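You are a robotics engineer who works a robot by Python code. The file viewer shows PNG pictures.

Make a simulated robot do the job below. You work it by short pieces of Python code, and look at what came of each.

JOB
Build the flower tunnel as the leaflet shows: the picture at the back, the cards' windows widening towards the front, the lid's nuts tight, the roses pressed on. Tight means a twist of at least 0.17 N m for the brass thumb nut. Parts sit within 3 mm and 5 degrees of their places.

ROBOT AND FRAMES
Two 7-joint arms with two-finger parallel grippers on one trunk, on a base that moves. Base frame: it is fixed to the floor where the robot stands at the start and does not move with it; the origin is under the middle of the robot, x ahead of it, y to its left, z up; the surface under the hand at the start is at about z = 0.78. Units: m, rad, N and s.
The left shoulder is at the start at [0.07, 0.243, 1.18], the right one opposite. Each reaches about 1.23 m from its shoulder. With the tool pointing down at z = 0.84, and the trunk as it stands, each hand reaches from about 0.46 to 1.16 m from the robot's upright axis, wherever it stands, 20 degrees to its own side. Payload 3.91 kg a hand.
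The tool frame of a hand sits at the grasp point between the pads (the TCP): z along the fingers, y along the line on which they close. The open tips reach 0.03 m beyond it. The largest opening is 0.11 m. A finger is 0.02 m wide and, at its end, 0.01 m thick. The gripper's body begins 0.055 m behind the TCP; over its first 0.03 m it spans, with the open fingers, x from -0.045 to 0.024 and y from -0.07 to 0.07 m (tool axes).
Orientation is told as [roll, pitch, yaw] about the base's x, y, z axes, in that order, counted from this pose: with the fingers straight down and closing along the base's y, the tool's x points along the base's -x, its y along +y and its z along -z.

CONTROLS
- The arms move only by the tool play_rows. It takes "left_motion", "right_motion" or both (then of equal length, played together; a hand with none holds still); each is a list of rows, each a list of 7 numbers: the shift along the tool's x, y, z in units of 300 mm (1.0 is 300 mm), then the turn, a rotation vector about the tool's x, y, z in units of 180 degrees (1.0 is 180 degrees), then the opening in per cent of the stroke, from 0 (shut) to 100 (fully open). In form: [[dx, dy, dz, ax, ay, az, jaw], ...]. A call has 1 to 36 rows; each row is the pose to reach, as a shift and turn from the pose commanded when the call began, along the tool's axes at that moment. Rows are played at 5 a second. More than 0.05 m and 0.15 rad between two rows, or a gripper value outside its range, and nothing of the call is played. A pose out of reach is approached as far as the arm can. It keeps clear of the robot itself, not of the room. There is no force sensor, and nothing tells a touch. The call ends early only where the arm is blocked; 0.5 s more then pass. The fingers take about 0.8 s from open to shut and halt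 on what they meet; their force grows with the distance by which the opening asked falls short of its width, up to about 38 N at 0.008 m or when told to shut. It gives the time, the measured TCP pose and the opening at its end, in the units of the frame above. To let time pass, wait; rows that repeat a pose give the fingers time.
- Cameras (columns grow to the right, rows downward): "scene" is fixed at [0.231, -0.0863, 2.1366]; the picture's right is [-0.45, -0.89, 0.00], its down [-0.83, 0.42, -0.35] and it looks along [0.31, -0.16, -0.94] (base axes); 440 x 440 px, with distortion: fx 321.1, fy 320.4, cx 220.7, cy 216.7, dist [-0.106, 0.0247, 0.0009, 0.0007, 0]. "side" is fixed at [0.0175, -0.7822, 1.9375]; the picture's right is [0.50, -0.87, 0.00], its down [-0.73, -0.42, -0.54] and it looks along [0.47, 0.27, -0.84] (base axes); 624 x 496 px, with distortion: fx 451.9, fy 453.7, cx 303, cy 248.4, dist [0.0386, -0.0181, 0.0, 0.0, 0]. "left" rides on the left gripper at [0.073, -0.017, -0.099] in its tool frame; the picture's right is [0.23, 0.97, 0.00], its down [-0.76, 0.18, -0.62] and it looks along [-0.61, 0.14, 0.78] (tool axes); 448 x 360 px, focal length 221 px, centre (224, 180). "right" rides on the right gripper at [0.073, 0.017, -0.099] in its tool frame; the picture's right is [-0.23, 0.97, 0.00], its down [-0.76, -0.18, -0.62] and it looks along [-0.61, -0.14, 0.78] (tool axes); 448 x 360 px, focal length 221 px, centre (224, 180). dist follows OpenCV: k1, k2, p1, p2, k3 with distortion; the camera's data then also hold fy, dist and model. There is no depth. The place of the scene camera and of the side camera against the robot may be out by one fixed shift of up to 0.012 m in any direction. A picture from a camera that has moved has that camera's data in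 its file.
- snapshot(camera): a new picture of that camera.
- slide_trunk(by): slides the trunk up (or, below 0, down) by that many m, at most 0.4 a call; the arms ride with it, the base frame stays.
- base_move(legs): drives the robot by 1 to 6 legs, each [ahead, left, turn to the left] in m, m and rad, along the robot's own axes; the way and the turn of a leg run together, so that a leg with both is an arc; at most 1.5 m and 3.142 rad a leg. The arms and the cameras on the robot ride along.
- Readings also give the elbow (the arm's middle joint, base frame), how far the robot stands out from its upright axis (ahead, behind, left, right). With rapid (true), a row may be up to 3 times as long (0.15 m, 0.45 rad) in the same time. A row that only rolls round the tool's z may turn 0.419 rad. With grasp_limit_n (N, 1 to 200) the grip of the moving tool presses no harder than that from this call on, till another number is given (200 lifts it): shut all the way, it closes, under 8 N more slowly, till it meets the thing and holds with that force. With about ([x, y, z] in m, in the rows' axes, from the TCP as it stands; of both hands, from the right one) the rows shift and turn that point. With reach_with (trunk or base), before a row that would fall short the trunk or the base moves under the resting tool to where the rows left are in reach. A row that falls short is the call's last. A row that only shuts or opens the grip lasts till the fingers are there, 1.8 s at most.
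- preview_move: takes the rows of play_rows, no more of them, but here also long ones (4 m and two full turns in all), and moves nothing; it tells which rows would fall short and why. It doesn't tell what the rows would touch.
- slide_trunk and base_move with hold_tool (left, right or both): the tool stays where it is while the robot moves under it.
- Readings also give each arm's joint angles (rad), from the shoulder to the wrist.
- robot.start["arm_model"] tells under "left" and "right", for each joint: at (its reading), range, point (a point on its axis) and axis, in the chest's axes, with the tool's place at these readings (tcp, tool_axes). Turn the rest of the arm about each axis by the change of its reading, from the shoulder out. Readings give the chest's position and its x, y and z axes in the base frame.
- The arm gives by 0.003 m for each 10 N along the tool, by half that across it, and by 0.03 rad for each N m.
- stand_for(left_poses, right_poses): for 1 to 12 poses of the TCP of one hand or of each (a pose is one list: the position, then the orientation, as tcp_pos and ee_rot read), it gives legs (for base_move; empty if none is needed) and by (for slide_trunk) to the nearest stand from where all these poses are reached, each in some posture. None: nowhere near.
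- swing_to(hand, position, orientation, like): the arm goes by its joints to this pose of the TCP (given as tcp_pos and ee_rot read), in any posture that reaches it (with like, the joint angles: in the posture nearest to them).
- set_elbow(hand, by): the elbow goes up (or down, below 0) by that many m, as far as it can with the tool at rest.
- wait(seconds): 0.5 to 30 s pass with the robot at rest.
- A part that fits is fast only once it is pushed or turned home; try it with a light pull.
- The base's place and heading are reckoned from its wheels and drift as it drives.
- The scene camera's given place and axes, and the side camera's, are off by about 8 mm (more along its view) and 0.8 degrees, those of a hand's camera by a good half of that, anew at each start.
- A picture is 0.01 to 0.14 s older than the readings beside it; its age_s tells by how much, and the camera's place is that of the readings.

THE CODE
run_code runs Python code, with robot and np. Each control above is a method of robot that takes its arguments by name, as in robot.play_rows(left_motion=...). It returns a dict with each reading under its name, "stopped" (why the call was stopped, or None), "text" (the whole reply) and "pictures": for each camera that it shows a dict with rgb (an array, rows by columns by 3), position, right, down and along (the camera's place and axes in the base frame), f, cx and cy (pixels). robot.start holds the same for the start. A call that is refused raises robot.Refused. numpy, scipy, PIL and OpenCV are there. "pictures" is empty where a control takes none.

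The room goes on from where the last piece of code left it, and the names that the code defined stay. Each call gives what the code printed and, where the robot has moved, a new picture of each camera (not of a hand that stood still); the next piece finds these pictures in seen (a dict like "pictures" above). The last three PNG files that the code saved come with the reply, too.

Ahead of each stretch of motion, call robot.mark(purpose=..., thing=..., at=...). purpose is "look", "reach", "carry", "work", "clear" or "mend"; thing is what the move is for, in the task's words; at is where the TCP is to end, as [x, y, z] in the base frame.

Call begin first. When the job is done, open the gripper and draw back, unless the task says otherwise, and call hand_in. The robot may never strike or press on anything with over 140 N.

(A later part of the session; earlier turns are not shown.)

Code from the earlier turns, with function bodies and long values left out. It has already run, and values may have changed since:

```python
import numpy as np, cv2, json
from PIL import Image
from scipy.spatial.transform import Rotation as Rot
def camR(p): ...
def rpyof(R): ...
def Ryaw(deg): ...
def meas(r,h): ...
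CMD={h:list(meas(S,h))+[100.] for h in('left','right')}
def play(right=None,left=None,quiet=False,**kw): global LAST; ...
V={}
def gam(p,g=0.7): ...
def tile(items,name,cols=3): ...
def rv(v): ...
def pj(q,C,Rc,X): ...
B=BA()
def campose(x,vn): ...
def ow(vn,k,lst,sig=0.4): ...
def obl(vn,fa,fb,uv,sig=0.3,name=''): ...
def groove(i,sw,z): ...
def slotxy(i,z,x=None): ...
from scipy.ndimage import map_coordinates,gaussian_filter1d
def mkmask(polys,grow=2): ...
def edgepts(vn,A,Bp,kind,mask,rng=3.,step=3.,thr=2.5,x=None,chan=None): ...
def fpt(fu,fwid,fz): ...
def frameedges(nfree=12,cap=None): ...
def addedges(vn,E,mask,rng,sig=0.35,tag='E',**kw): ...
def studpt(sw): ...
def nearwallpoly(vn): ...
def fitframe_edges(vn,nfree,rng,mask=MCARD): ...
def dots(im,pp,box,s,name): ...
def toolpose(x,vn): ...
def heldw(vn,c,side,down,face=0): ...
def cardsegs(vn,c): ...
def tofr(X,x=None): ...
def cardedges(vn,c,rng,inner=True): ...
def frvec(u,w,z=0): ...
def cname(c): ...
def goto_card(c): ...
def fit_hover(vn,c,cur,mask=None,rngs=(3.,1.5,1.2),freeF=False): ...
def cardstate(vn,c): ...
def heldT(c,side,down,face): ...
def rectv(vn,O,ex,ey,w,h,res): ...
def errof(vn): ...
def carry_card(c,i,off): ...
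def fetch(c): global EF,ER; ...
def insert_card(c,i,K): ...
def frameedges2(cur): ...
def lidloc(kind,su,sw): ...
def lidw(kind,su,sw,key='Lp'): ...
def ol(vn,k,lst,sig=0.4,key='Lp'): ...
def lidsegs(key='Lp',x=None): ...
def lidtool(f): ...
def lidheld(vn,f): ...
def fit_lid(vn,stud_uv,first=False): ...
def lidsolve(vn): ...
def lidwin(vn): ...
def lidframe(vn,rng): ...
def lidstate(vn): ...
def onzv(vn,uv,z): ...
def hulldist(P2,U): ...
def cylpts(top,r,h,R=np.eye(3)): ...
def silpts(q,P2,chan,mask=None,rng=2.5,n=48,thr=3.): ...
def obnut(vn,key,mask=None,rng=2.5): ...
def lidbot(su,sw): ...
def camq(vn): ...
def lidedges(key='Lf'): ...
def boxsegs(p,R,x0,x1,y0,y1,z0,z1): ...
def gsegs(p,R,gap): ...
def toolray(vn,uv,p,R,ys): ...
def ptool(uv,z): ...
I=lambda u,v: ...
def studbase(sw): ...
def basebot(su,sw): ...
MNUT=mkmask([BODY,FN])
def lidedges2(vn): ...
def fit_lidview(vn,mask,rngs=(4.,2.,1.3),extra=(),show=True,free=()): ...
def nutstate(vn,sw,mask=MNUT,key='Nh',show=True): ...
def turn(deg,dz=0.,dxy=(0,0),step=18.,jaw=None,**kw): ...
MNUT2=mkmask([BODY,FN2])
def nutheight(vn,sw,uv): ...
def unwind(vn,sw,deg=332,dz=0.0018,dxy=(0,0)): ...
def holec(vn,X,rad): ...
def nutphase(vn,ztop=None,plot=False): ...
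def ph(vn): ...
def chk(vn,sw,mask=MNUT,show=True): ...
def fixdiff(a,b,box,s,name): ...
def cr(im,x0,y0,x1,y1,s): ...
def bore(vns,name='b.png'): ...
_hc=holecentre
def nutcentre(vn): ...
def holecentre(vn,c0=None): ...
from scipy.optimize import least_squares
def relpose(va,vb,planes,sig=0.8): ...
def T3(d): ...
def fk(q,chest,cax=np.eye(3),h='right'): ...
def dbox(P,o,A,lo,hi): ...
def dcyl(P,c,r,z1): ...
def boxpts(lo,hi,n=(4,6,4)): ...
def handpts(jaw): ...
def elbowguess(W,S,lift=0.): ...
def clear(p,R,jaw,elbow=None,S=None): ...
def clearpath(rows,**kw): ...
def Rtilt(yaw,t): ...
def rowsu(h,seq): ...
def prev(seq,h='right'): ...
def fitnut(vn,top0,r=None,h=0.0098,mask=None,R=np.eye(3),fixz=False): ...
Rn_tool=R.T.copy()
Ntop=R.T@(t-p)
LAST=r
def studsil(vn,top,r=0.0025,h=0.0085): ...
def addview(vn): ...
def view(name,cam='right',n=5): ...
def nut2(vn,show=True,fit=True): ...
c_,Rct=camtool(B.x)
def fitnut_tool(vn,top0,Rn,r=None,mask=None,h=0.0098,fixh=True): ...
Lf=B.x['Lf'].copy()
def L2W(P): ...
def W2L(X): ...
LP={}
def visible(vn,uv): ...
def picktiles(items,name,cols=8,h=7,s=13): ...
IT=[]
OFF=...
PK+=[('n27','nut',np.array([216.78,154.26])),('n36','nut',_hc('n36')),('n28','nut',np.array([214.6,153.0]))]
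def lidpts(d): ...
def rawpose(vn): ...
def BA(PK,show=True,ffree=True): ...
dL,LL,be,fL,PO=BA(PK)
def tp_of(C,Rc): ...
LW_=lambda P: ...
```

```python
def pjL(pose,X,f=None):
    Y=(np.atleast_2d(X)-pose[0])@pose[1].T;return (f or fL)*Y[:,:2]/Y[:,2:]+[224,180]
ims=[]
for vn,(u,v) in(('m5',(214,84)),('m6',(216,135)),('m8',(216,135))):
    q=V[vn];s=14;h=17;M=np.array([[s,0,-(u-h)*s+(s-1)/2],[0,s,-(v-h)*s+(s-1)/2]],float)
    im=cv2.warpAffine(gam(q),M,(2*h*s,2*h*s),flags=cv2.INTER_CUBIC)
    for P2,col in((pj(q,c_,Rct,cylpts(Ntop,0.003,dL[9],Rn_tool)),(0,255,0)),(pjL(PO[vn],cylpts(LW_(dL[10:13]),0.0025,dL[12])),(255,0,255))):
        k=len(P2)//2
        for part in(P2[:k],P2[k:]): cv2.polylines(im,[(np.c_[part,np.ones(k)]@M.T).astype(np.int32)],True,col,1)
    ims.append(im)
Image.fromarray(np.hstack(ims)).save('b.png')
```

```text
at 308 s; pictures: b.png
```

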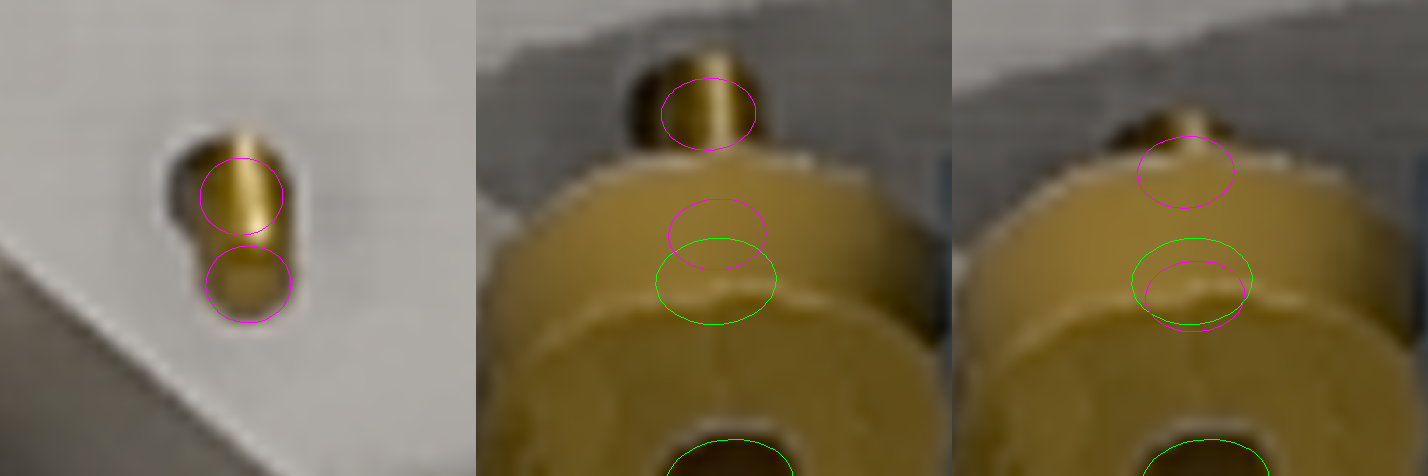

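```python
robot.mark(purpose='work',thing='brass thumb nut',at=list(CMD['right'][0]+[0.002,0,0.001]))
p0,R0_,j=CMD['right'];sh=np.array([0.0014,-0.0001,0])
play(right=[(p0+[0,0,0.0025]+0.5*sh,R0_,j),(p0+[0,0,0.0025]+sh,R0_,j),(p0+[0,0,0.001]+sh,R0_,j),(p0+[0,0,-0.001]+sh,R0_,j),(p0+[0,0,-0.001]+sh,R0_,j)])
view('m9',n=12)
from scipy.ndimage import gaussian_filter
def track(va,vb,uv,guess,h=7):
    ga=gaussian_filter(np.log(V[va]['f32'].mean(2)+8),0.7);gb=gaussian_filter(np.log(V[vb]['f32'].mean(2)+8),0.7)
    yy,xx=np.mgrid[-h:h+1,-h:h+1];w=np.exp(-(xx**2+yy**2)/(2*(h*0.6)**2));A=map_coordinates(ga,[yy+uv[1],xx+uv[0]],order=1,mode='nearest');A=A-(A*w).sum()/w.sum()
    def f(x):
        Bm=map_coordinates(gb,[yy+x[1],xx+x[0]],order=1,mode='nearest');Bm=Bm-(Bm*w).sum()/w.sum();return ((Bm*x[2]-A)*w).ravel()
    best=min(((np.sum(f([guess[0]+a,guess[1]+b,1])**2),a,b) for a in range(-4,5) for b in range(-4,5)))
    s=least_squares(f,[guess[0]+best[1],guess[1]+best[2],1.],diff_step=None,x_scale=[1,1,0.1],jac='3-point');return s.x[:2],np.sqrt(np.sum(s.fun**2)/np.sum((A*w)**2))
def transfer(va,vb,pose_b=None):
    out=[]
    for v,k,uv in PK:
        if v==va:
            X=LW_(lidpts(dL)[k]);g=uv+pjL(pose_b if pose_b else rawpose(vb),X)[0]-pjL(PO[va] if pose_b else rawpose(va),X)[0]
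            u,e=track(va,vb,uv,g)
            if e<0.5: out.append((vb,k,u))
    return out
PK+=transfer('m8','m9');dL,LL,be,fL,PO=BA(PK)
def nutrel(vn):
    p,R=tp_of(*PO[vn]);ax=R@Rn_tool[:,2];bt=p+R@Ntop-dL[9]*ax;print(vn,'nut bottom - stud tip',((bt-LW_(dL[10:13]))*1e3).round(2),'err',((p-V[vn]['cmd'][0])*1e3).round(2))
for vn in['m6','m8','m9']: nutrel(vn)
tile([(V['m8'],216,145,30,9),(V['m9'],216,145,30,9)],'b.png',cols=2)
```

```text
right rows 5 t 309.5 pos [ 0.7459 -1.0063  0.9506] err mm [ 1.1 -0.3  3.2] roterr deg [ 0.   -0.01 -0.25] gap 0.0225 q [1.452, 1.438, -1.524, 1.203, -1.684, 1.203, -2.737] elbow [0.2156, -0.8192, 1.1707] chest [0.045, -0.0453, 1.182]
dims [ 37.08  42.14   7.86  59.75  86.32  54.14  28.04   0.6   74.88  13.06   0.88 -73.95   8.84] 
sd [0.21 0.24 0.11 0.34 0.49 0.3  0.16 0.17 0.43 0.32 0.31 0.64 0.54] 
L [ 0.7575 -0.9387 -0.0815  0.9107] be [-0.36 -0.85  0.34] [0.73 0.75 1.79] f 221.61 rms 0.24
[('n27', 'pfl', array([ 1., -0.])), ('n27', 'wbr', array([0.1, 0.6])), ('n28', 'wfl', array([-0.7, -0.6])), ('n36', 'pfl', array([ 0.4, -0.6])), ('n36', 'cfl', array([-0.1,  1. ]))]
m6 nut bottom - stud tip [-1.48  1.27  5.19] err [ 0.94 -0.73  3.81]
m8 nut bottom - stud tip [-1.19  1.15  0.55] err [ 1.49 -0.67  6.67]
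m9 nut bottom - stud tip [-0.27  0.68 -3.86] err [ 1.07 -1.04  3.27]
at 310 s; pictures: scene, right, side, b.png
```

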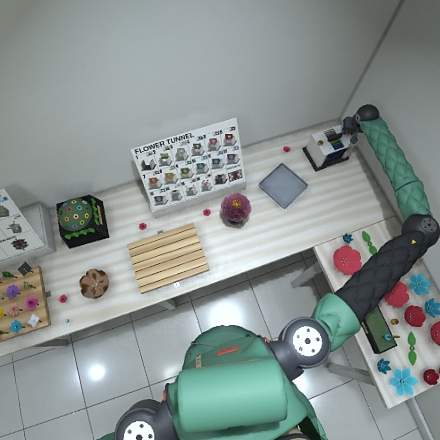

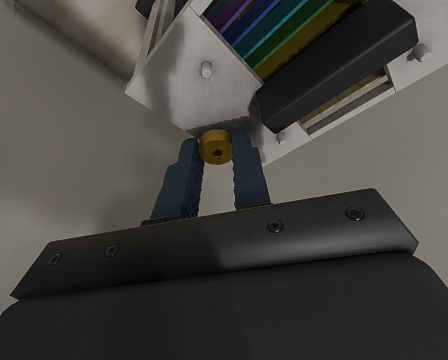

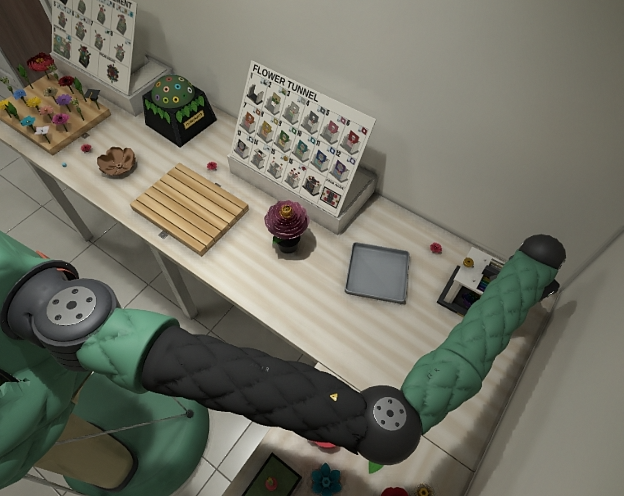

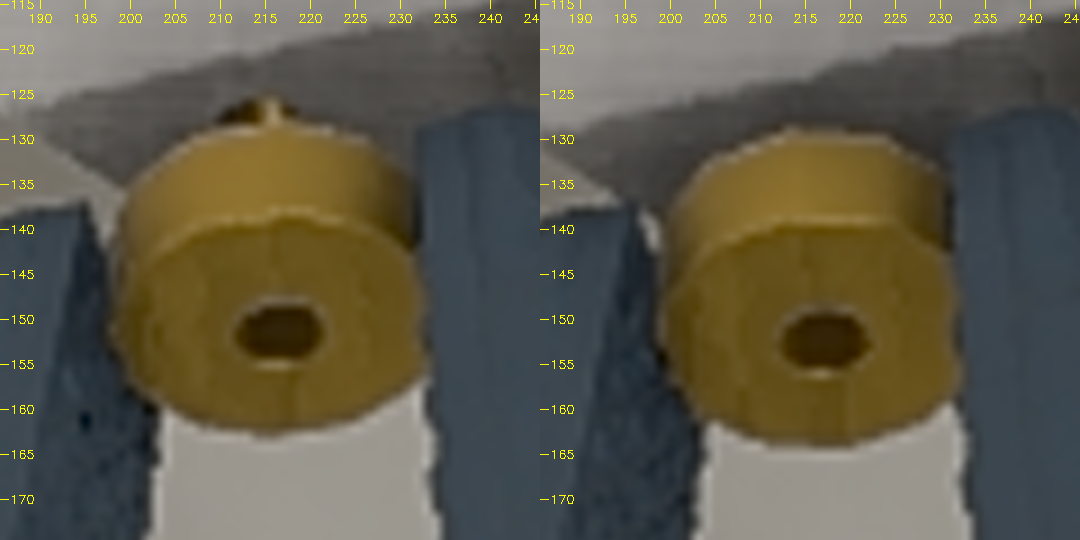

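```python
p0,R0_,j=CMD['right'];Ntop=Ntop+[-0.0005,0,0];cn=p0+R0_@Ntop
rows_=[(p0+[0,0,-0.0015],R0_,j),(p0+[0,0,-0.0025],R0_,j)]
w=np.r_[0.5,np.ones(11),0.5];f=np.cumsum(w)/w.sum()
for a in f:
    D=rv([0,0,-np.radians(90)*a]);rows_.append((cn+D@(p0-cn)+[0,0,-0.0025-0.0003*a],D@R0_,j))
SH=np.array([0.105,-0.283,1.184]);print(clearpath(rows_,S=SH))
play(right=rows_)
view('m10',n=12)
def autopick(vn,pose=None,keys=None,minq=0.45):
    """picks the lid's points in a new view by warping patches from the picked views"""
    pose=pose or startpose(vn);o=lidpts(dL);out=[]
    gb=gaussian_filter(np.log(V[vn]['f32'].mean(2)+8),0.7);mask=MNUT2
    for k in keys or o:
        X=LW_(o[k]);Y=pose[1]@(X-pose[0])
        if Y[2]<0.02 or k in('stud',): continue
        u0=pjL(pose,X)[0]
        if not(8<u0[0]<440 and 8<u0[1]<245) or mask[int(u0[1]),int(u0[0])]: continue
        dv=(X-pose[0])/np.linalg.norm(X-pose[0]);cand=sorted([(-dv@((X-PO[v][0])/np.linalg.norm(X-PO[v][0])),v,uv) for v,kk,uv in PK if kk==k and v!=vn and v in PO],key=lambda a:a[0])
        h=5;yy,xx=np.mgrid[-h:h+1,-h:h+1];w=np.exp(-(xx**2+yy**2)/(2*3.**2));res=[]
        for _,va,uva in cand[:4]:
            d=np.c_[(xx.ravel()+u0[0]-224)/fL,(yy.ravel()+u0[1]-180)/fL,np.ones(xx.size)]@pose[1];P=pose[0]+d*((X[2]-pose[0][2])/d[:,2])[:,None]
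            ua=pjL(PO[va],P)+uva-pjL(PO[va],X)[0];ga=gaussian_filter(np.log(V[va]['f32'].mean(2)+8),0.7)
            A=map_coordinates(ga,[ua[:,1],ua[:,0]],order=1,mode='nearest').reshape(xx.shape);A=(A-(A*w).sum()/w.sum())*w;A/=np.linalg.norm(A)
            def f(x):
                Bm=map_coordinates(gb,[yy+x[1],xx+x[0]],order=1,mode='nearest');Bm=(Bm-(Bm*w).sum()/w.sum())*w;return (Bm/np.linalg.norm(Bm)-A).ravel()
            b=min(((np.sum(f(u0+[a,b])**2),a,b) for a in range(-4,5) for b in range(-4,5)))
            s=least_squares(f,u0+b[1:],jac='3-point');res.append((np.sqrt(2*s.cost),s.x))
        if res:
            e,u=min(res,key=lambda a:a[0])
            if e<minq and np.linalg.norm(u-u0)<5.5: out.append((vn,k,u))
    return out
def startpose(vn):
    C,Rc=rawpose(vn);D=rv([0,0,be[2]*1e-3]);return D@(C-[0.75,-1.0,0])+[0.75,-1.0,0]+np.r_[be[:2]*1e-3,0],Rc@D.T
def showL(vn,pose,pk=(),name='a.png'):
    box=(0,0,448,250);im=cr(gam(V[vn]),*box,3);t=lambda X:((pjL(pose,X)+.5)*3-.5);o=lidpts(dL)
    segs=[(o[a],o[b]) for a,b in[('cfl','cfr'),('cfr','cbr'),('cbr','cbl'),('cbl','cfl'),('sfl','sbl'),('sfr','sbr'),('wfl','wfr'),('wbl','wbr')]]+[(o[k],o[k]*[1,1,0]) for k in o if k[0]=='p' or k in('nut','stud')]
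    for a,b in segs:
        a,b=LW_(a),LW_(b);za,zb=(a-pose[0])@pose[1][2],(b-pose[0])@pose[1][2]
        if max(za,zb)<0.02: continue
        if za<0.02: a=a+(b-a)*(0.02-za)/(zb-za)
        if zb<0.02: b=b+(a-b)*(0.02-zb)/(za-zb)
        u=(t(np.array([a,b]))*16).astype(int);cv2.line(im,tuple(map(int,u[0])),tuple(map(int,u[1])),(0,255,255),1,cv2.LINE_AA,4)
    dots(im,np.array([u for _,_,u in pk]).reshape(-1,2),np.array(box),3,name)
def fitL(vn,pk=None,show=True,extra=None):
    """pose of one view against the lid model"""
    P0=startpose(vn);pose=P0;o=lidpts(dL);given=pk
    for it in range(1 if given else 2):
        pk=given or autopick(vn,pose)
        def res(n):
            ps=(P0[0]+n[3:]*1e-3,P0[1]@rv(n[:3]*1e-3).T)
            r=[(pjL(ps,LW_(o[k]))[0]-uv)/0.3 for _,k,uv in pk]
            return np.concatenate(r+([extra(ps)] if extra else [])+[n/[2,2,2.5,1.2,1.2,1.]])
        s=least_squares(res,np.zeros(6),loss='soft_l1',f_scale=1.5);pose=(P0[0]+s.x[3:]*1e-3,P0[1]@rv(s.x[:3]*1e-3).T)
    sd=np.sqrt(np.diag(np.linalg.inv(s.jac.T@s.jac)));PO[vn]=pose;p,R=tp_of(*pose)
    print(vn,[(k,float(np.linalg.norm(e).round(1))) for (_,k,_),e in zip(pk,s.fun[:2*len(pk)].reshape(-1,2)*0.3)],'n',s.x.round(1),'sd',sd.round(2),'err',((p-V[vn]['cmd'][0])*1e3).round(1))
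    if show: showL(vn,pose,pk)
    return p,R
fitL('m10');nutrel('m10')
tile([(V['m9'],216,145,30,9),(V['m10'],216,145,30,9)],'b.png',cols=2)
```

```text
{'backwall': (64, 'camera', 14), 'rightwall': (42, 'housing', 0)}
right rows 15 t 312.9 pos [ 0.757  -1.0062  0.9494] err mm [ 0.4 -1.7  4.8] roterr deg [-0.29  0.2  -0.15] gap 0.0226 q [1.457, 1.25, -1.51, 0.984, -1.876, 1.618, -1.22] elbow [0.3115, -0.7858, 1.1638] chest [0.0461, -0.0455, 1.1841]
m10 [('wfl', 0.5), ('wfr', 1.1), ('cbr', 0.7), ('sbr', 3.6), ('wbr', 0.8)] n [-1.3 -0.3 -1.4  0.1  1.  -1.5] sd [2.14 1.89 1.82 0.29 0.36 0.31] err [ 0.3 -0.6  4.4]
m10 nut bottom - stud tip [-0.73  0.62 -5.36] err [ 0.29 -0.56  4.35]
at 313 s; pictures: scene, right, side, a.png, b.png
```

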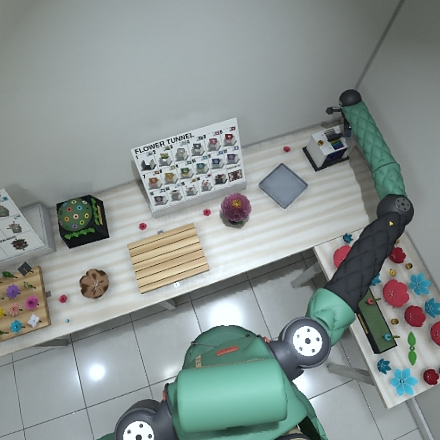

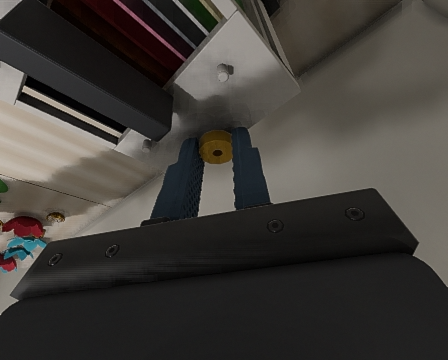

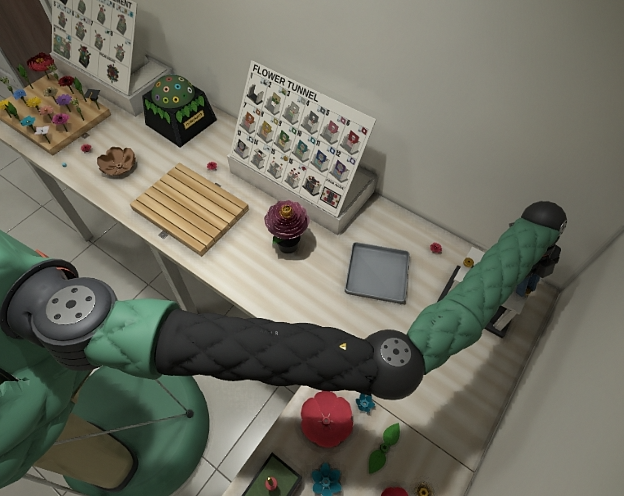

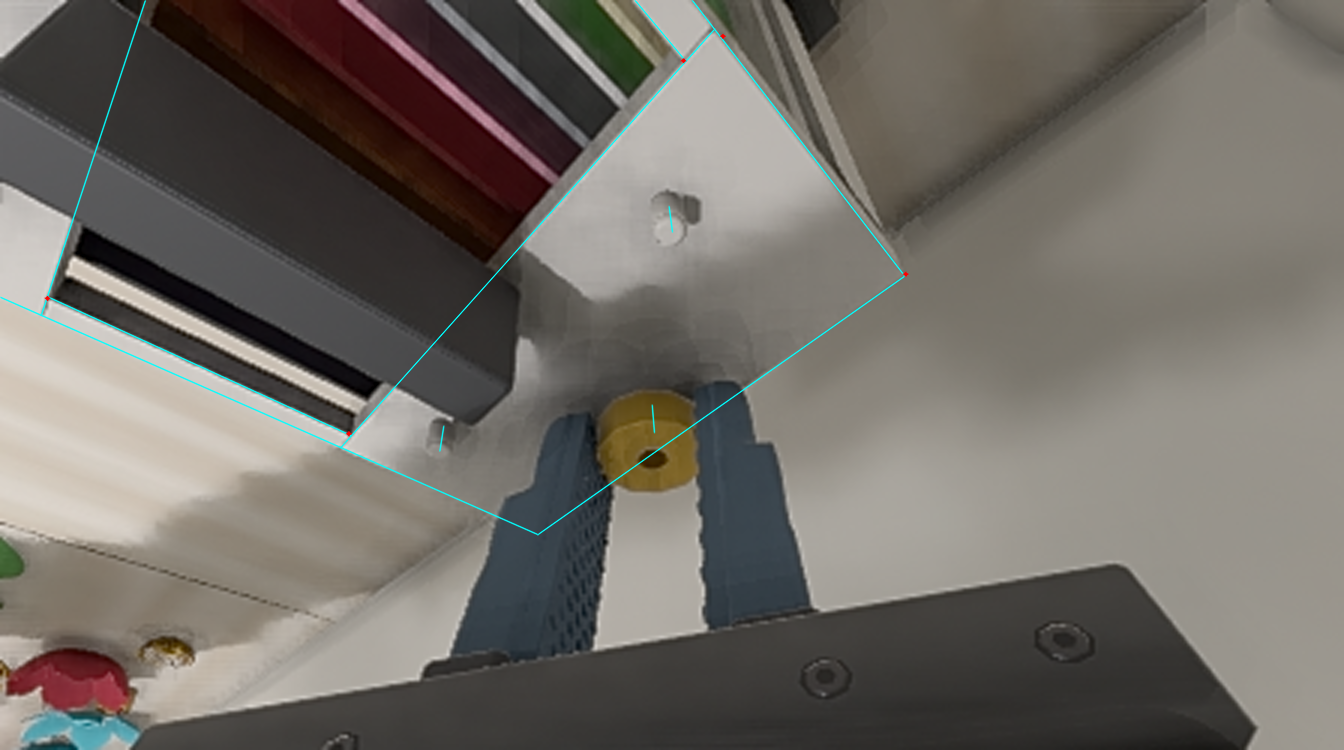

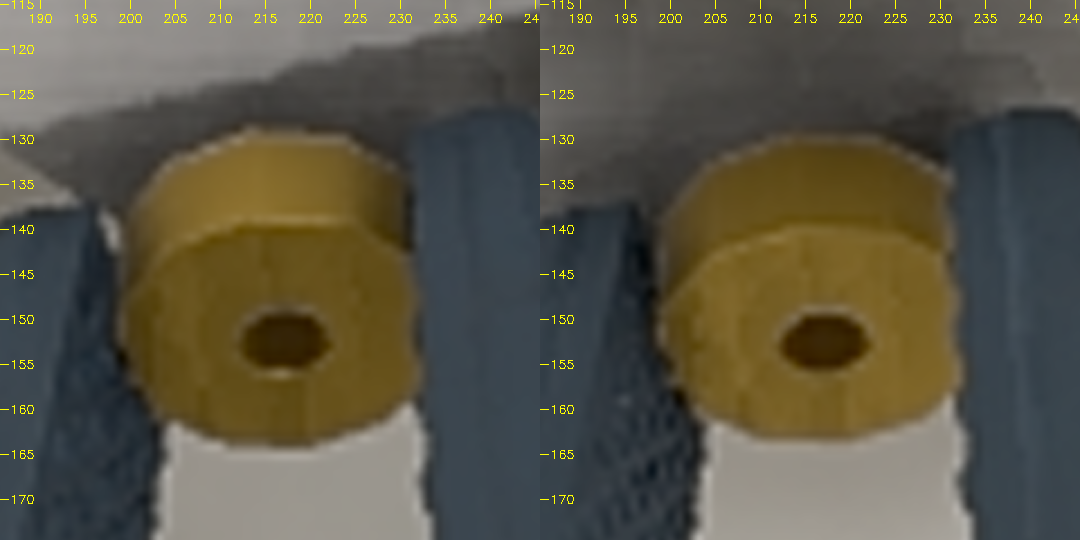

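```python
SRt=LW_(dL[10:13])+[-0.0005,0.00065,0];EF=np.array([0.001,-0.001,0.0033])
pv=np.r_[SRt[:2],LL[3]+0.0045+0.03]-EF
p0,R0_,j=CMD['right'];y0=np.degrees(rpyof(R0_))[2];cn=p0+R0_@[0,0,0.026];cv_=pv+[0,0,-0.026];print(y0,cn,cv_)
rows_=[]
for a,y in((0.2,1),(0.55,5),(0.85,11),(1,18)):
    R=Rtilt(y0+y,18*(1-a));rows_.append((cn+(cv_-cn)*a-R@[0,0,0.026],R,30.))
Y0=-35.
for y in np.linspace(y0+18,Y0,5)[1:]: rows_.append((pv,Ryaw(y),30.))
prev(rows_+[(pv,Ryaw(y),30.) for y in np.linspace(Y0,Y0-180,10)])
for y in(-200,-210,-215,-220): print(y,clearpath([(pv+EF,Ryaw(y),30)],S=SH))
print(clearpath([(pv+EF,Ryaw(y),30) for y in range(-35,-216,-5)],S=SH))
```

```text
-125.0376069287865 [ 0.7519 -1.0111  0.9199] [ 0.7509 -1.0109  0.9159]
every row is in reach
-200 {'backwall': (73, 'camera', 0), 'rightwall': (28, 'housing', 0)}
-210 {'backwall': (78, 'camera', 0), 'rightwall': (20, 'camera', 0)}
-215 {'backwall': (81, 'camera', 0), 'rightwall': (14, 'camera', 0)}
-220 {'backwall': (85, 'camera', 0), 'rightwall': (9, 'camera', 0)}
{'backwall': (63, 'camera', 26), 'rightwall': (14, 'camera', 36)}
at 313 s; pictures: scene, side
```

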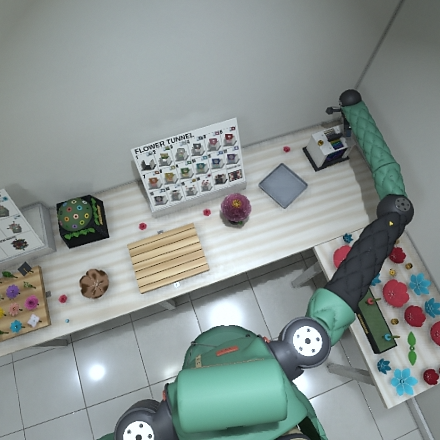

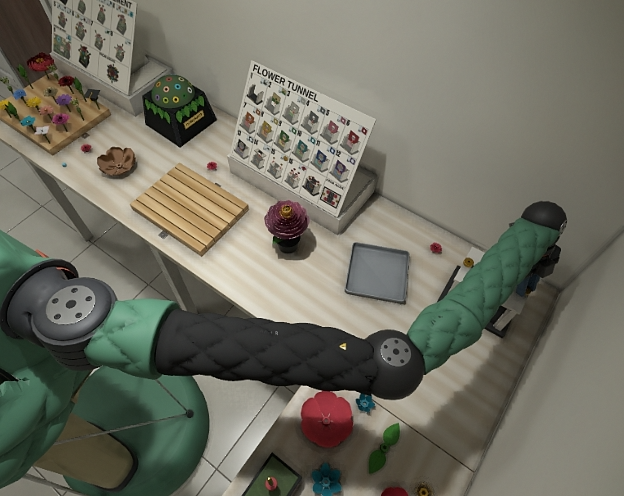

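```python
Y0=-39.;STK=173.
rows_=rows_[:4]+[(pv,Ryaw(y),30.) for y in np.linspace(y0+18,Y0,5)[1:]]
play(right=[(p0,R0_,30.)],quiet=True)
play(right=rows_)
view('m11',n=12)
def nutR(vn,show=True):
    p,R=fitL(vn,show=show);hc=holecentre(vn);C,Rc=PO[vn];d=np.array([(hc[0]-224)/fL,(hc[1]-180)/fL,1])@Rc
    t=((SRt[:2]-C[:2])@d[:2])/(d[:2]@d[:2]);X=C+t*d
    print('  nut top %.2f'%((X[2]-LL[3])*1e3),'side',((X[:2]-SRt[:2])*1e3).round(2),'stud in tool',(R.T@(SRt-p)*1e3).round(2),'tips %.1f'%((p[2]-0.03-LL[3])*1e3),'hole',hc.round(2),'lag',np.degrees(Rot.from_matrix(R@V[vn]['cmd'][1].T).as_rotvec()).round(2));ph(vn)
nutR('m11');bore(['n9','n12','n20','n25','m11'])
```

```text
right rows 8 t 316.9 pos [ 0.7527 -1.0123  0.9458] err mm [ 1.8 -1.4  3.9] roterr deg [-0.04 -0.04 -0.13] gap 0.0335 q [1.412, 1.292, -1.433, 0.925, -1.597, 1.525, -2.826] elbow [0.292, -0.7973, 1.1622] chest [0.0459, -0.0456, 1.1836]
m11 [('pfr', 0.1), ('cfr', 0.0), ('wfr', 0.3), ('pbl', 0.3), ('wbl', 0.3), ('pbr', 0.4), ('wbr', 0.3)] n [-0.1  0.9 -3.5 -0.3 -0.1  0. ] sd [1.76 1.89 1.1  0.28 0.28 0.2 ] err [ 0.4 -1.   3.1]
  nut top 18.00 side [0.39 0.26] stud in tool [-0.38  0.36 25.47] tips 4.3 hole [218.09 157.11] lag [-0.06 -0.08 -0.31]
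m11 phase [(2.8, 0.149), (29.0, 0.217)]
at 317 s; pictures: scene, right, side, a.png, b.png
```

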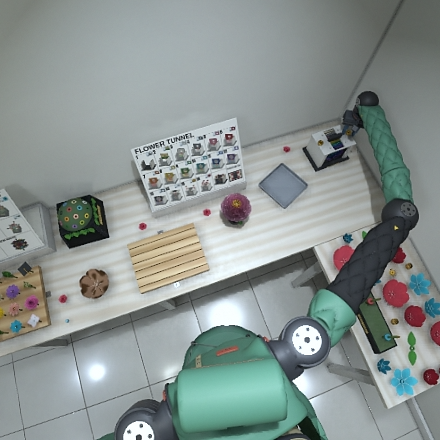

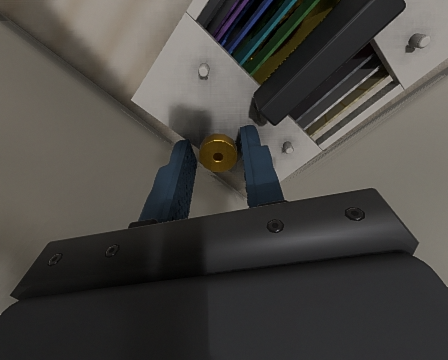

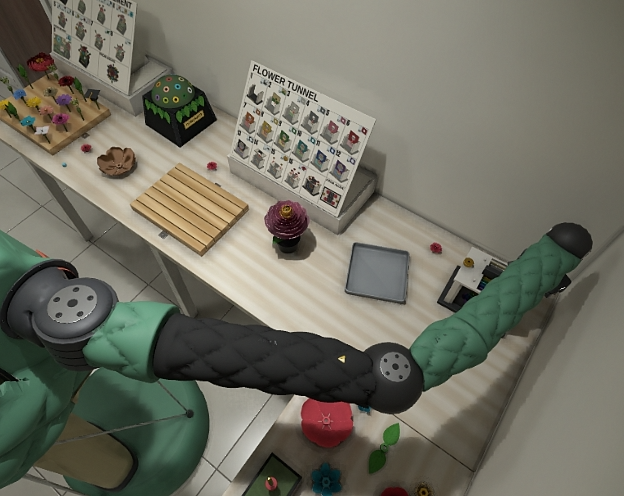

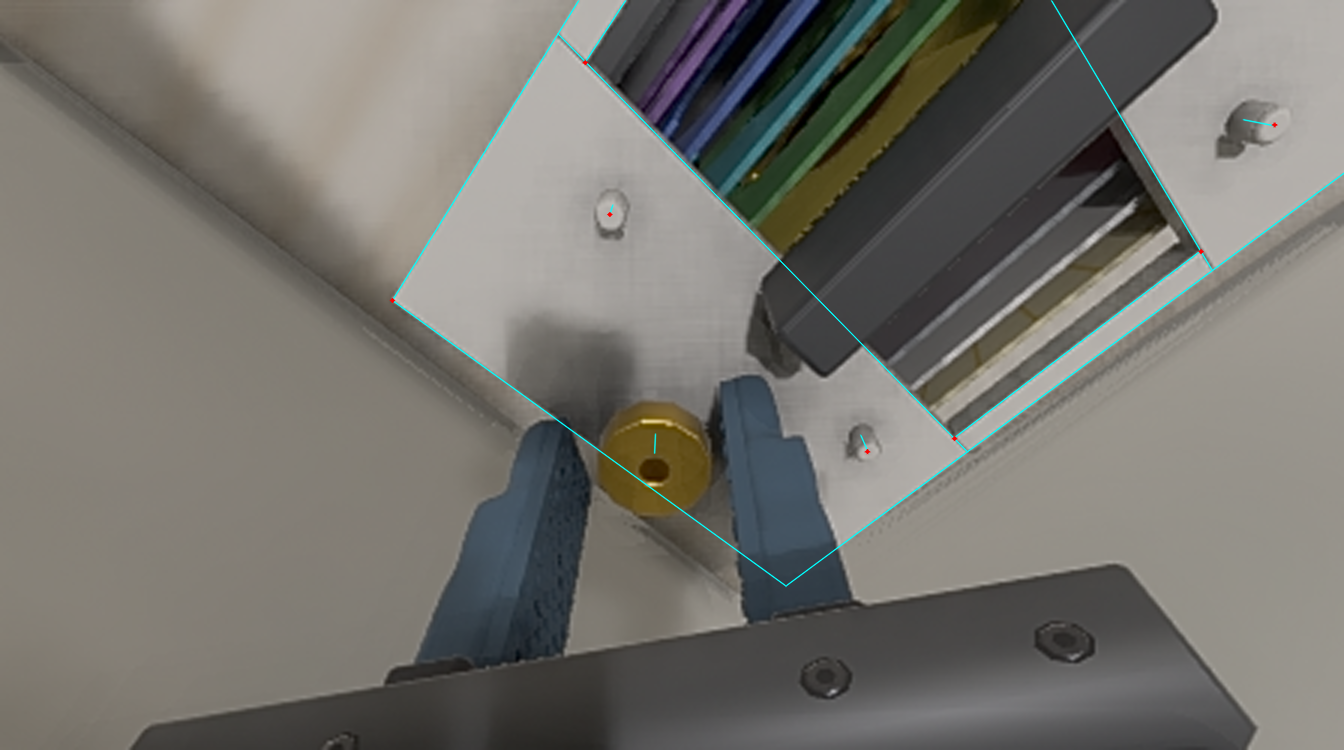

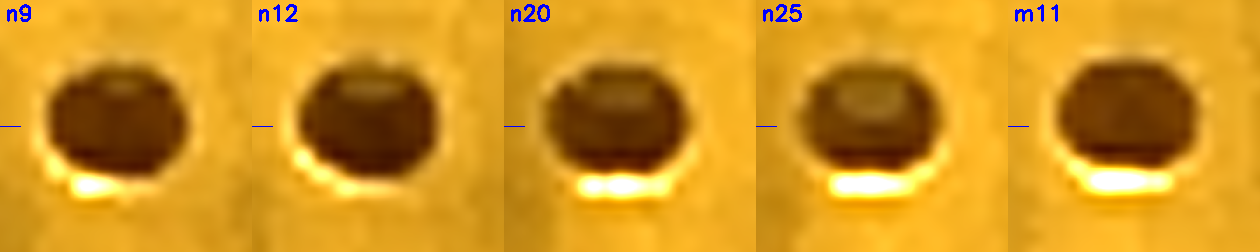

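```python
robot.mark(purpose='work',thing='brass thumb nut',at=list(pv+EF))
pv=pv+[0.00055,0.0007,0]
def strokerows(p,y0,y1,dz,j):
    n=int(np.ceil(abs(y1-y0)/23.));w=np.ones(n+1);w[0]=w[-1]=0.5;f=np.cumsum(w)/w.sum()
    return [(p+[0,0,dz*min(1,a*(3 if dz<-0.001 else 1))],Ryaw(y0+(y1-y0)*a),j) for a in f]
def cycle(tag,force,dz,look_end=True):
    play(right=[(pv,Ryaw(Y0),0.)],grasp_limit_n=force,quiet=True);g0=LAST['right_finger_gap']
    r=play(right=strokerows(pv,Y0,Y0-STK,dz,0.),quiet=True)
    if r['stopped']: return False
    g1=r['right_finger_gap'];view(tag+'e',n=6);lag=np.degrees(Rot.from_matrix(meas(r,'right')[1]@CMD['right'][1].T).as_rotvec())[2]
    print(tag,'gap',g0,g1,'lag %.2f'%lag,'err',((meas(r,'right')[0]-CMD['right'][0])*1e3).round(1),'j7',r['right_joint angles'][6]);ph(tag+'e')
    return True
def back(tag):
    p,R,_=CMD['right'];play(right=[(p,R,30.)],quiet=True)
    rows=strokerows(pv,Y0-STK,Y0,0,30.);r=play(right=rows,quiet=True)
    if r['stopped']: return False
    view(tag,n=8);nutR(tag);return True
cycle('k1',12,-0.002)
view('side8','side',6);view('scene8','scene',6)
Image.fromarray(np.hstack([cr(gam(V['side8']),480,190,624,334,5),cr(gam(V['scene8']),310,70,400,160,8)])).save('b.png')
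```

```text
k1 gap 0.0228 0.0226 lag -0.29 err [ 2.5 -1.4  4.6] j7 0.195
k1e phase [(22.2, 0.015), (8.6, 0.245)]
at 321 s; pictures: scene, right, side, b.png
```

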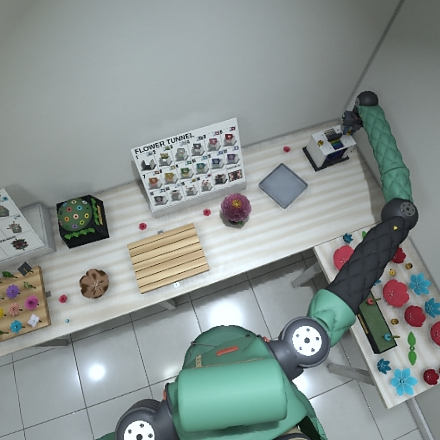

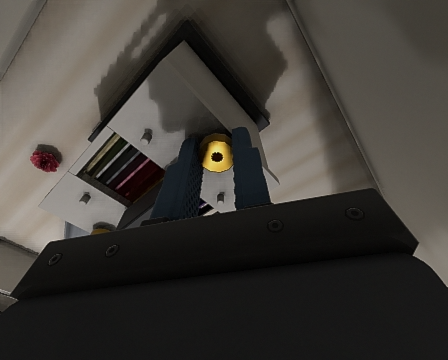

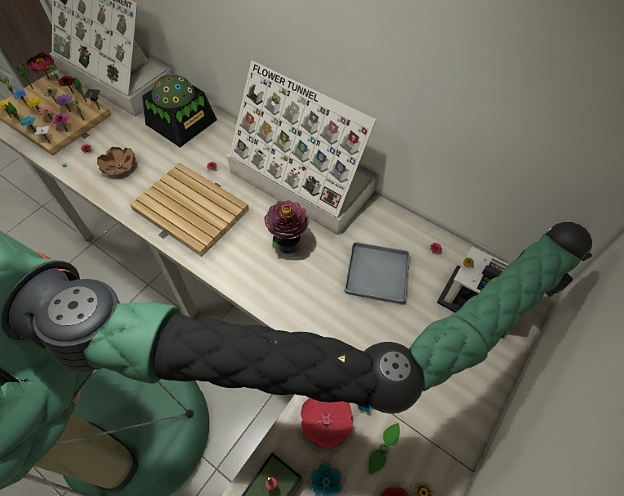

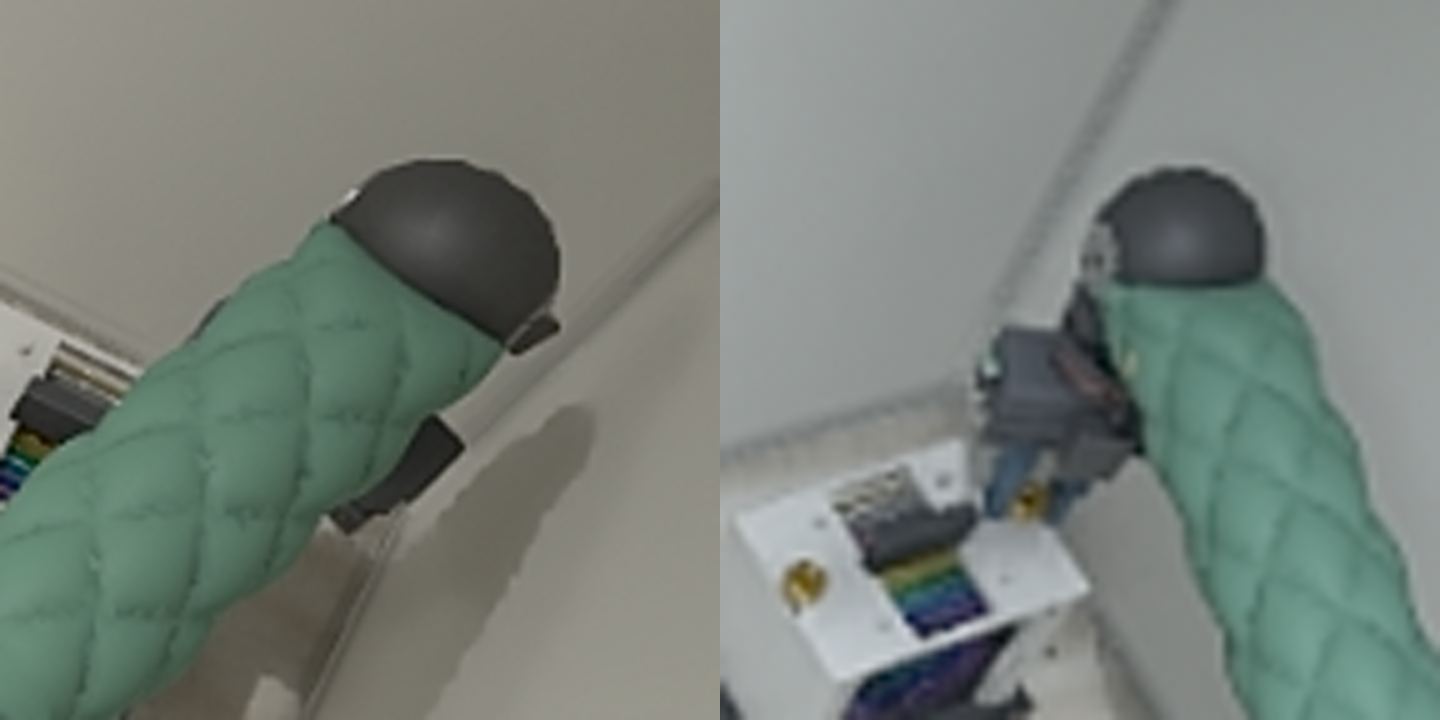

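```python
Y0=-32.;STK=180.
ok=back('k1')
for tag in('k2','k3'):
    ok=ok and cycle(tag,8,-0.001) and back(tag)
bore(['n9','n12','m11','k1','k2','k3'])
```

```text
Traceback (most recent call last):
  File "code132", line 2, in <module>
    ok=back('k1')
  File "code131", line 15, in back
    rows=strokerows(pv,Y0-STK,Y0,0,30.);r=play(right=rows,quiet=True)
                                          ~~~~^^^^^^^^^^^^^^^^^^^^^^^
  File "code7", line 39, in play
    r=robot.play_rows(**{h+'_motion':[row(h,*x) for x in s[i:i+k]] for h,s in seq.items()},**kw)
Refused: row 1 steps farther than a row can; nothing moved
at 322 s; pictures: scene, right, side
```

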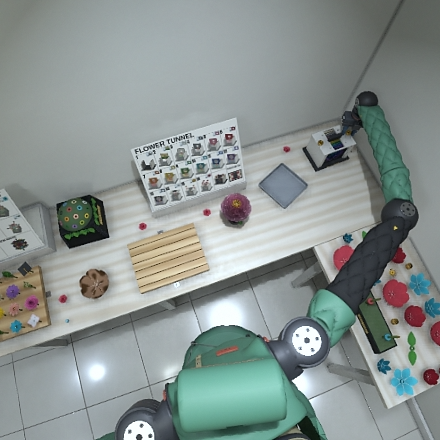

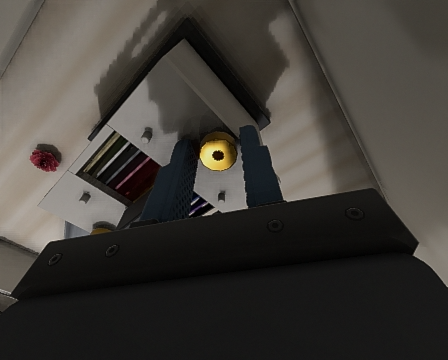

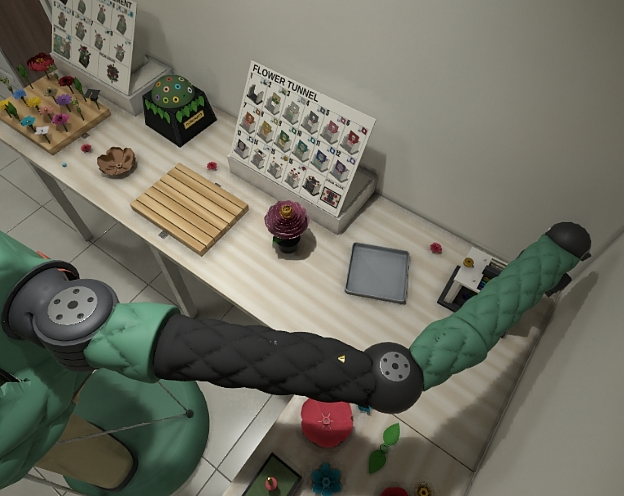

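```python
def back(tag):
    p,R,j=CMD['right']
    if j<30: play(right=[(p,R,30.)],quiet=True)
    y=np.degrees(rpyof(R))[2];y=y-360 if y>0 else y
    rows=strokerows(pv,y,Y0,0,30.);n=len(rows);rows=[(p+(pv-p)*(i+1)/n,Rr,jj) for i,(_,Rr,jj) in enumerate(rows)]
    r=play(right=rows,quiet=True)
    if r['stopped']: return False
    print('j7',r['right_joint angles'][6]);view(tag,n=8);nutR(tag);return True
ok=back('k1')
for tag in('k2','k3'):
    ok=ok and cycle(tag,8,-0.001) and back(tag)
bore(['n9','n12','m11','k1','k2','k3'])
```

```text
j7 -2.951
k1 [('pfr', 0.3), ('cfr', 0.2), ('wfr', 0.1), ('pbl', 0.1), ('sbl', 0.3), ('wbl', 0.1), ('pbr', 0.2), ('sbr', 0.1), ('wbr', 0.5)] n [-0.6 -0.2 -4.3  0.4  0.8  0.4] sd [1.77 1.76 0.97 0.26 0.28 0.21] err [ 0.6 -1.7  3.8]
  nut top 17.52 side [0.24 0.21] stud in tool [ 0.   -0.18 26.16] tips 5.0 hole [216.96 155.74] lag [ 0.23  0.02 -0.41]
k1 phase [(8.9, 0.149), (3.1, 0.061)]
k2 gap 0.0229 0.0228 lag -0.64 err [ 1.5 -0.8  3.6] j7 0.201
k2e phase [(20.6, 0.025), (8.2, 0.233)]
j7 -2.946
k2 [('pfr', 0.4), ('cfr', 0.3), ('sfr', 5.2), ('wfr', 0.6), ('pbl', 0.7), ('sbl', 0.2), ('wbl', 0.1), ('pbr', 0.4), ('sbr', 0.2), ('wbr', 0.5)] n [ 1.2 -0.1 -1.3  0.   0.1  0.4] sd [1.9  1.77 1.08 0.27 0.3  0.21] err [-0.1 -1.4  3.5]
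  nut top 17.08 side [0.19 0.16] stud in tool [-0.6   0.01 25.89] tips 4.7 hole [217.36 156.33] lag [ 0.09  0.01 -0.33]
k2 phase [(8.6, 0.132), (5.0, 0.09)]
k3 gap 0.0228 0.0228 lag -0.64 err [ 2.6 -2.1  4.8] j7 0.202
k3e phase [(19.2, 0.015), (8.5, 0.253)]
j7 -2.955
k3 [('pfr', 0.2), ('cfr', 0.1), ('wfr', 0.3), ('pbl', 0.4), ('sbl', 0.2), ('wbl', 0.1), ('pbr', 0.3), ('sbr', 0.2), ('wbr', 0.1)] n [-0.3  0.2 -4.   1.1  0.   0.6] sd [1.73 1.76 0.99 0.26 0.27 0.21] err [ 1.1 -1.8  3. ]
  nut top 16.30 side [0.33 0.28] stud in tool [ 0.67 -0.41 25.36] tips 4.2 hole [216.56 154.65] lag [ 0.1  -0.19 -0.2 ]
k3 phase [(9.6, 0.124), (4.5, 0.148)]
at 337 s; pictures: scene, right, side, a.png, b.png
```

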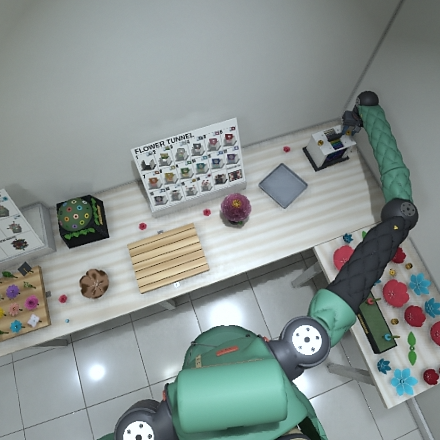

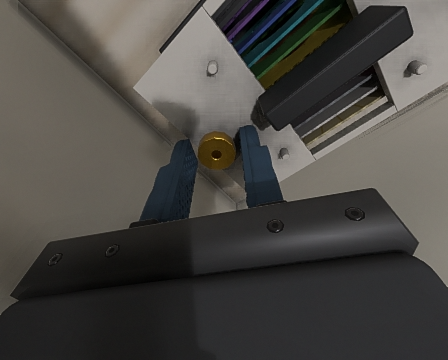

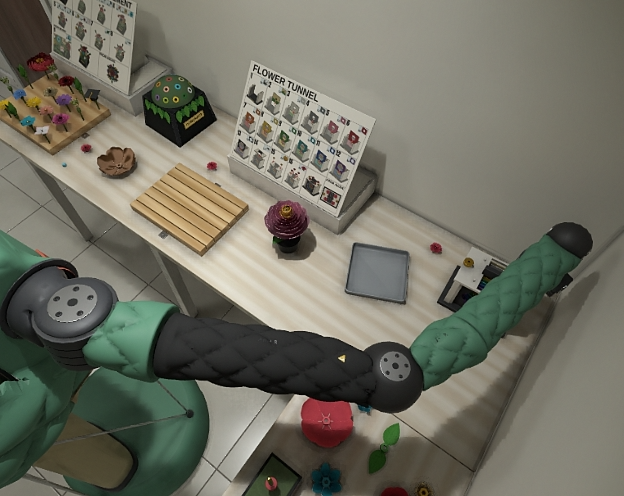

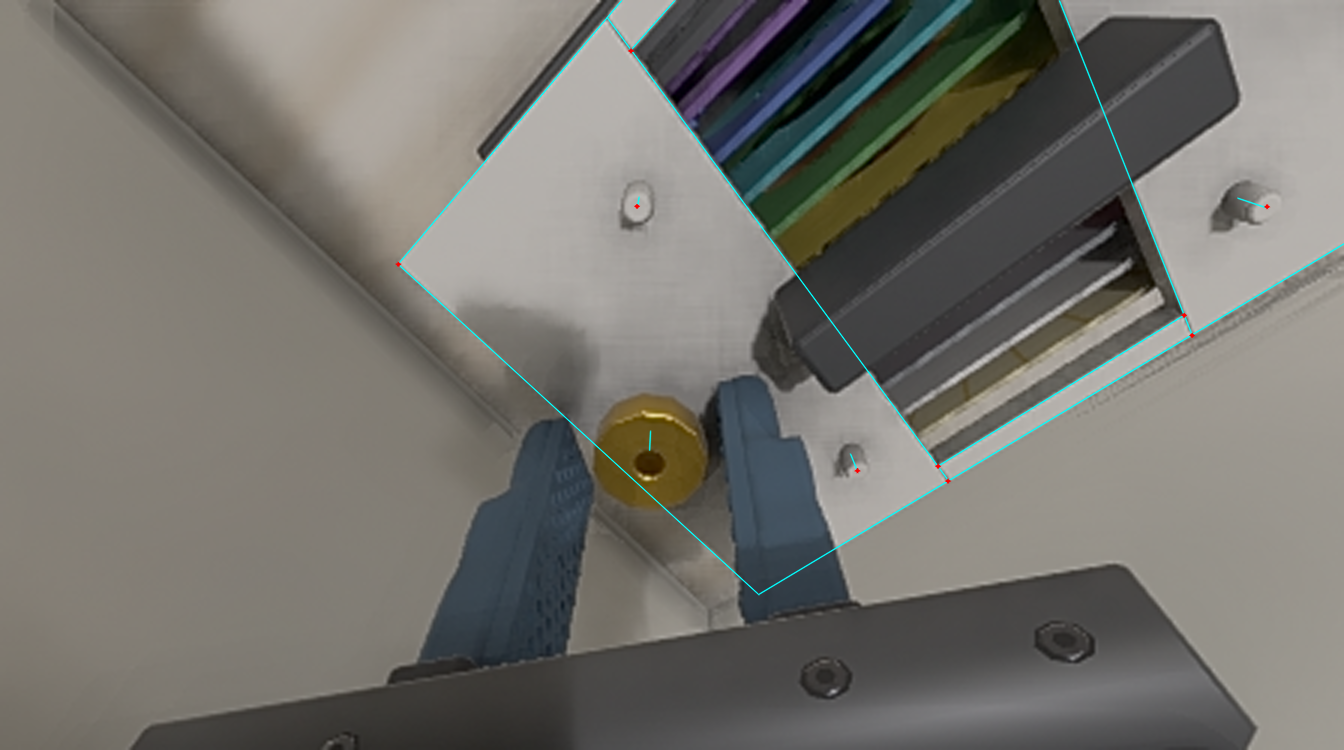

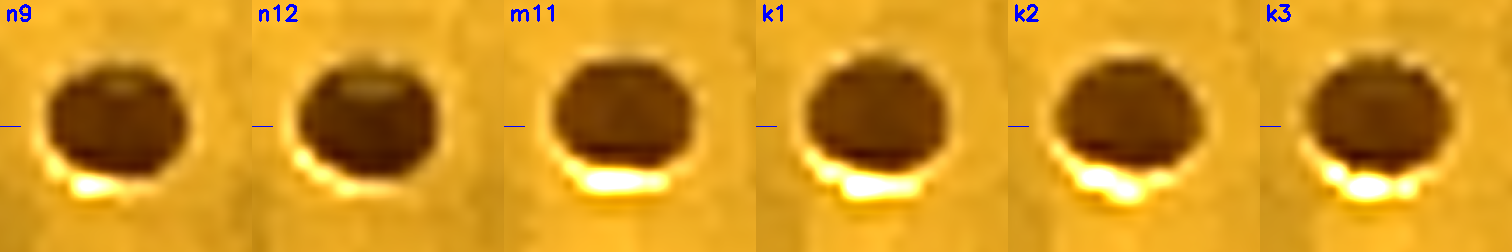

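```python
def slipped(tag):
    o=nutphase(tag+'e');dphi=(o[1][1]-8.4+15)%30-15
    return LAST['right_finger_gap']>0.0233 or abs(dphi)>2.5
for tag in('k4','k5','k6','k7'):
    if not cycle(tag,8,-0.0008): break
    if slipped(tag): print('slip in',tag);break
    if not back(tag): break
bore([v for v in['n20','n25','k4','k5','k6','k7'] if v in V])
```

```text
k4 gap 0.0229 0.0229 lag -0.52 err [-0.3 -1.4  3.4] j7 0.201
k4e phase [(19.9, 0.017), (8.2, 0.206)]
j7 -2.948
k4 [('pfr', 0.1), ('cfr', 0.2), ('wfr', 0.1), ('pbl', 0.3), ('sbl', 0.0), ('wbl', 0.1), ('pbr', 0.3), ('sbr', 0.1), ('wbr', 0.4)] n [ 0.4  0.5 -5.5  0.5  0.1 -0.5] sd [1.74 1.77 0.98 0.26 0.27 0.21] err [ 0.7 -1.2  3.9]
  nut top 15.99 side [0.35 0.3 ] stud in tool [-0.02 -0.52 26.24] tips 5.1 hole [216.71 154.6 ] lag [-0.07 -0.12 -0.33]
k4 phase [(9.0, 0.126), (4.7, 0.125)]
k5 gap 0.0226 0.0226 lag -0.23 err [ 1.2 -1.7  3.9] j7 0.201
k5e phase [(20.1, 0.023), (5.7, 0.255)]
slip in k5
at 347 s; pictures: scene, right, side, a.png, b.png
```

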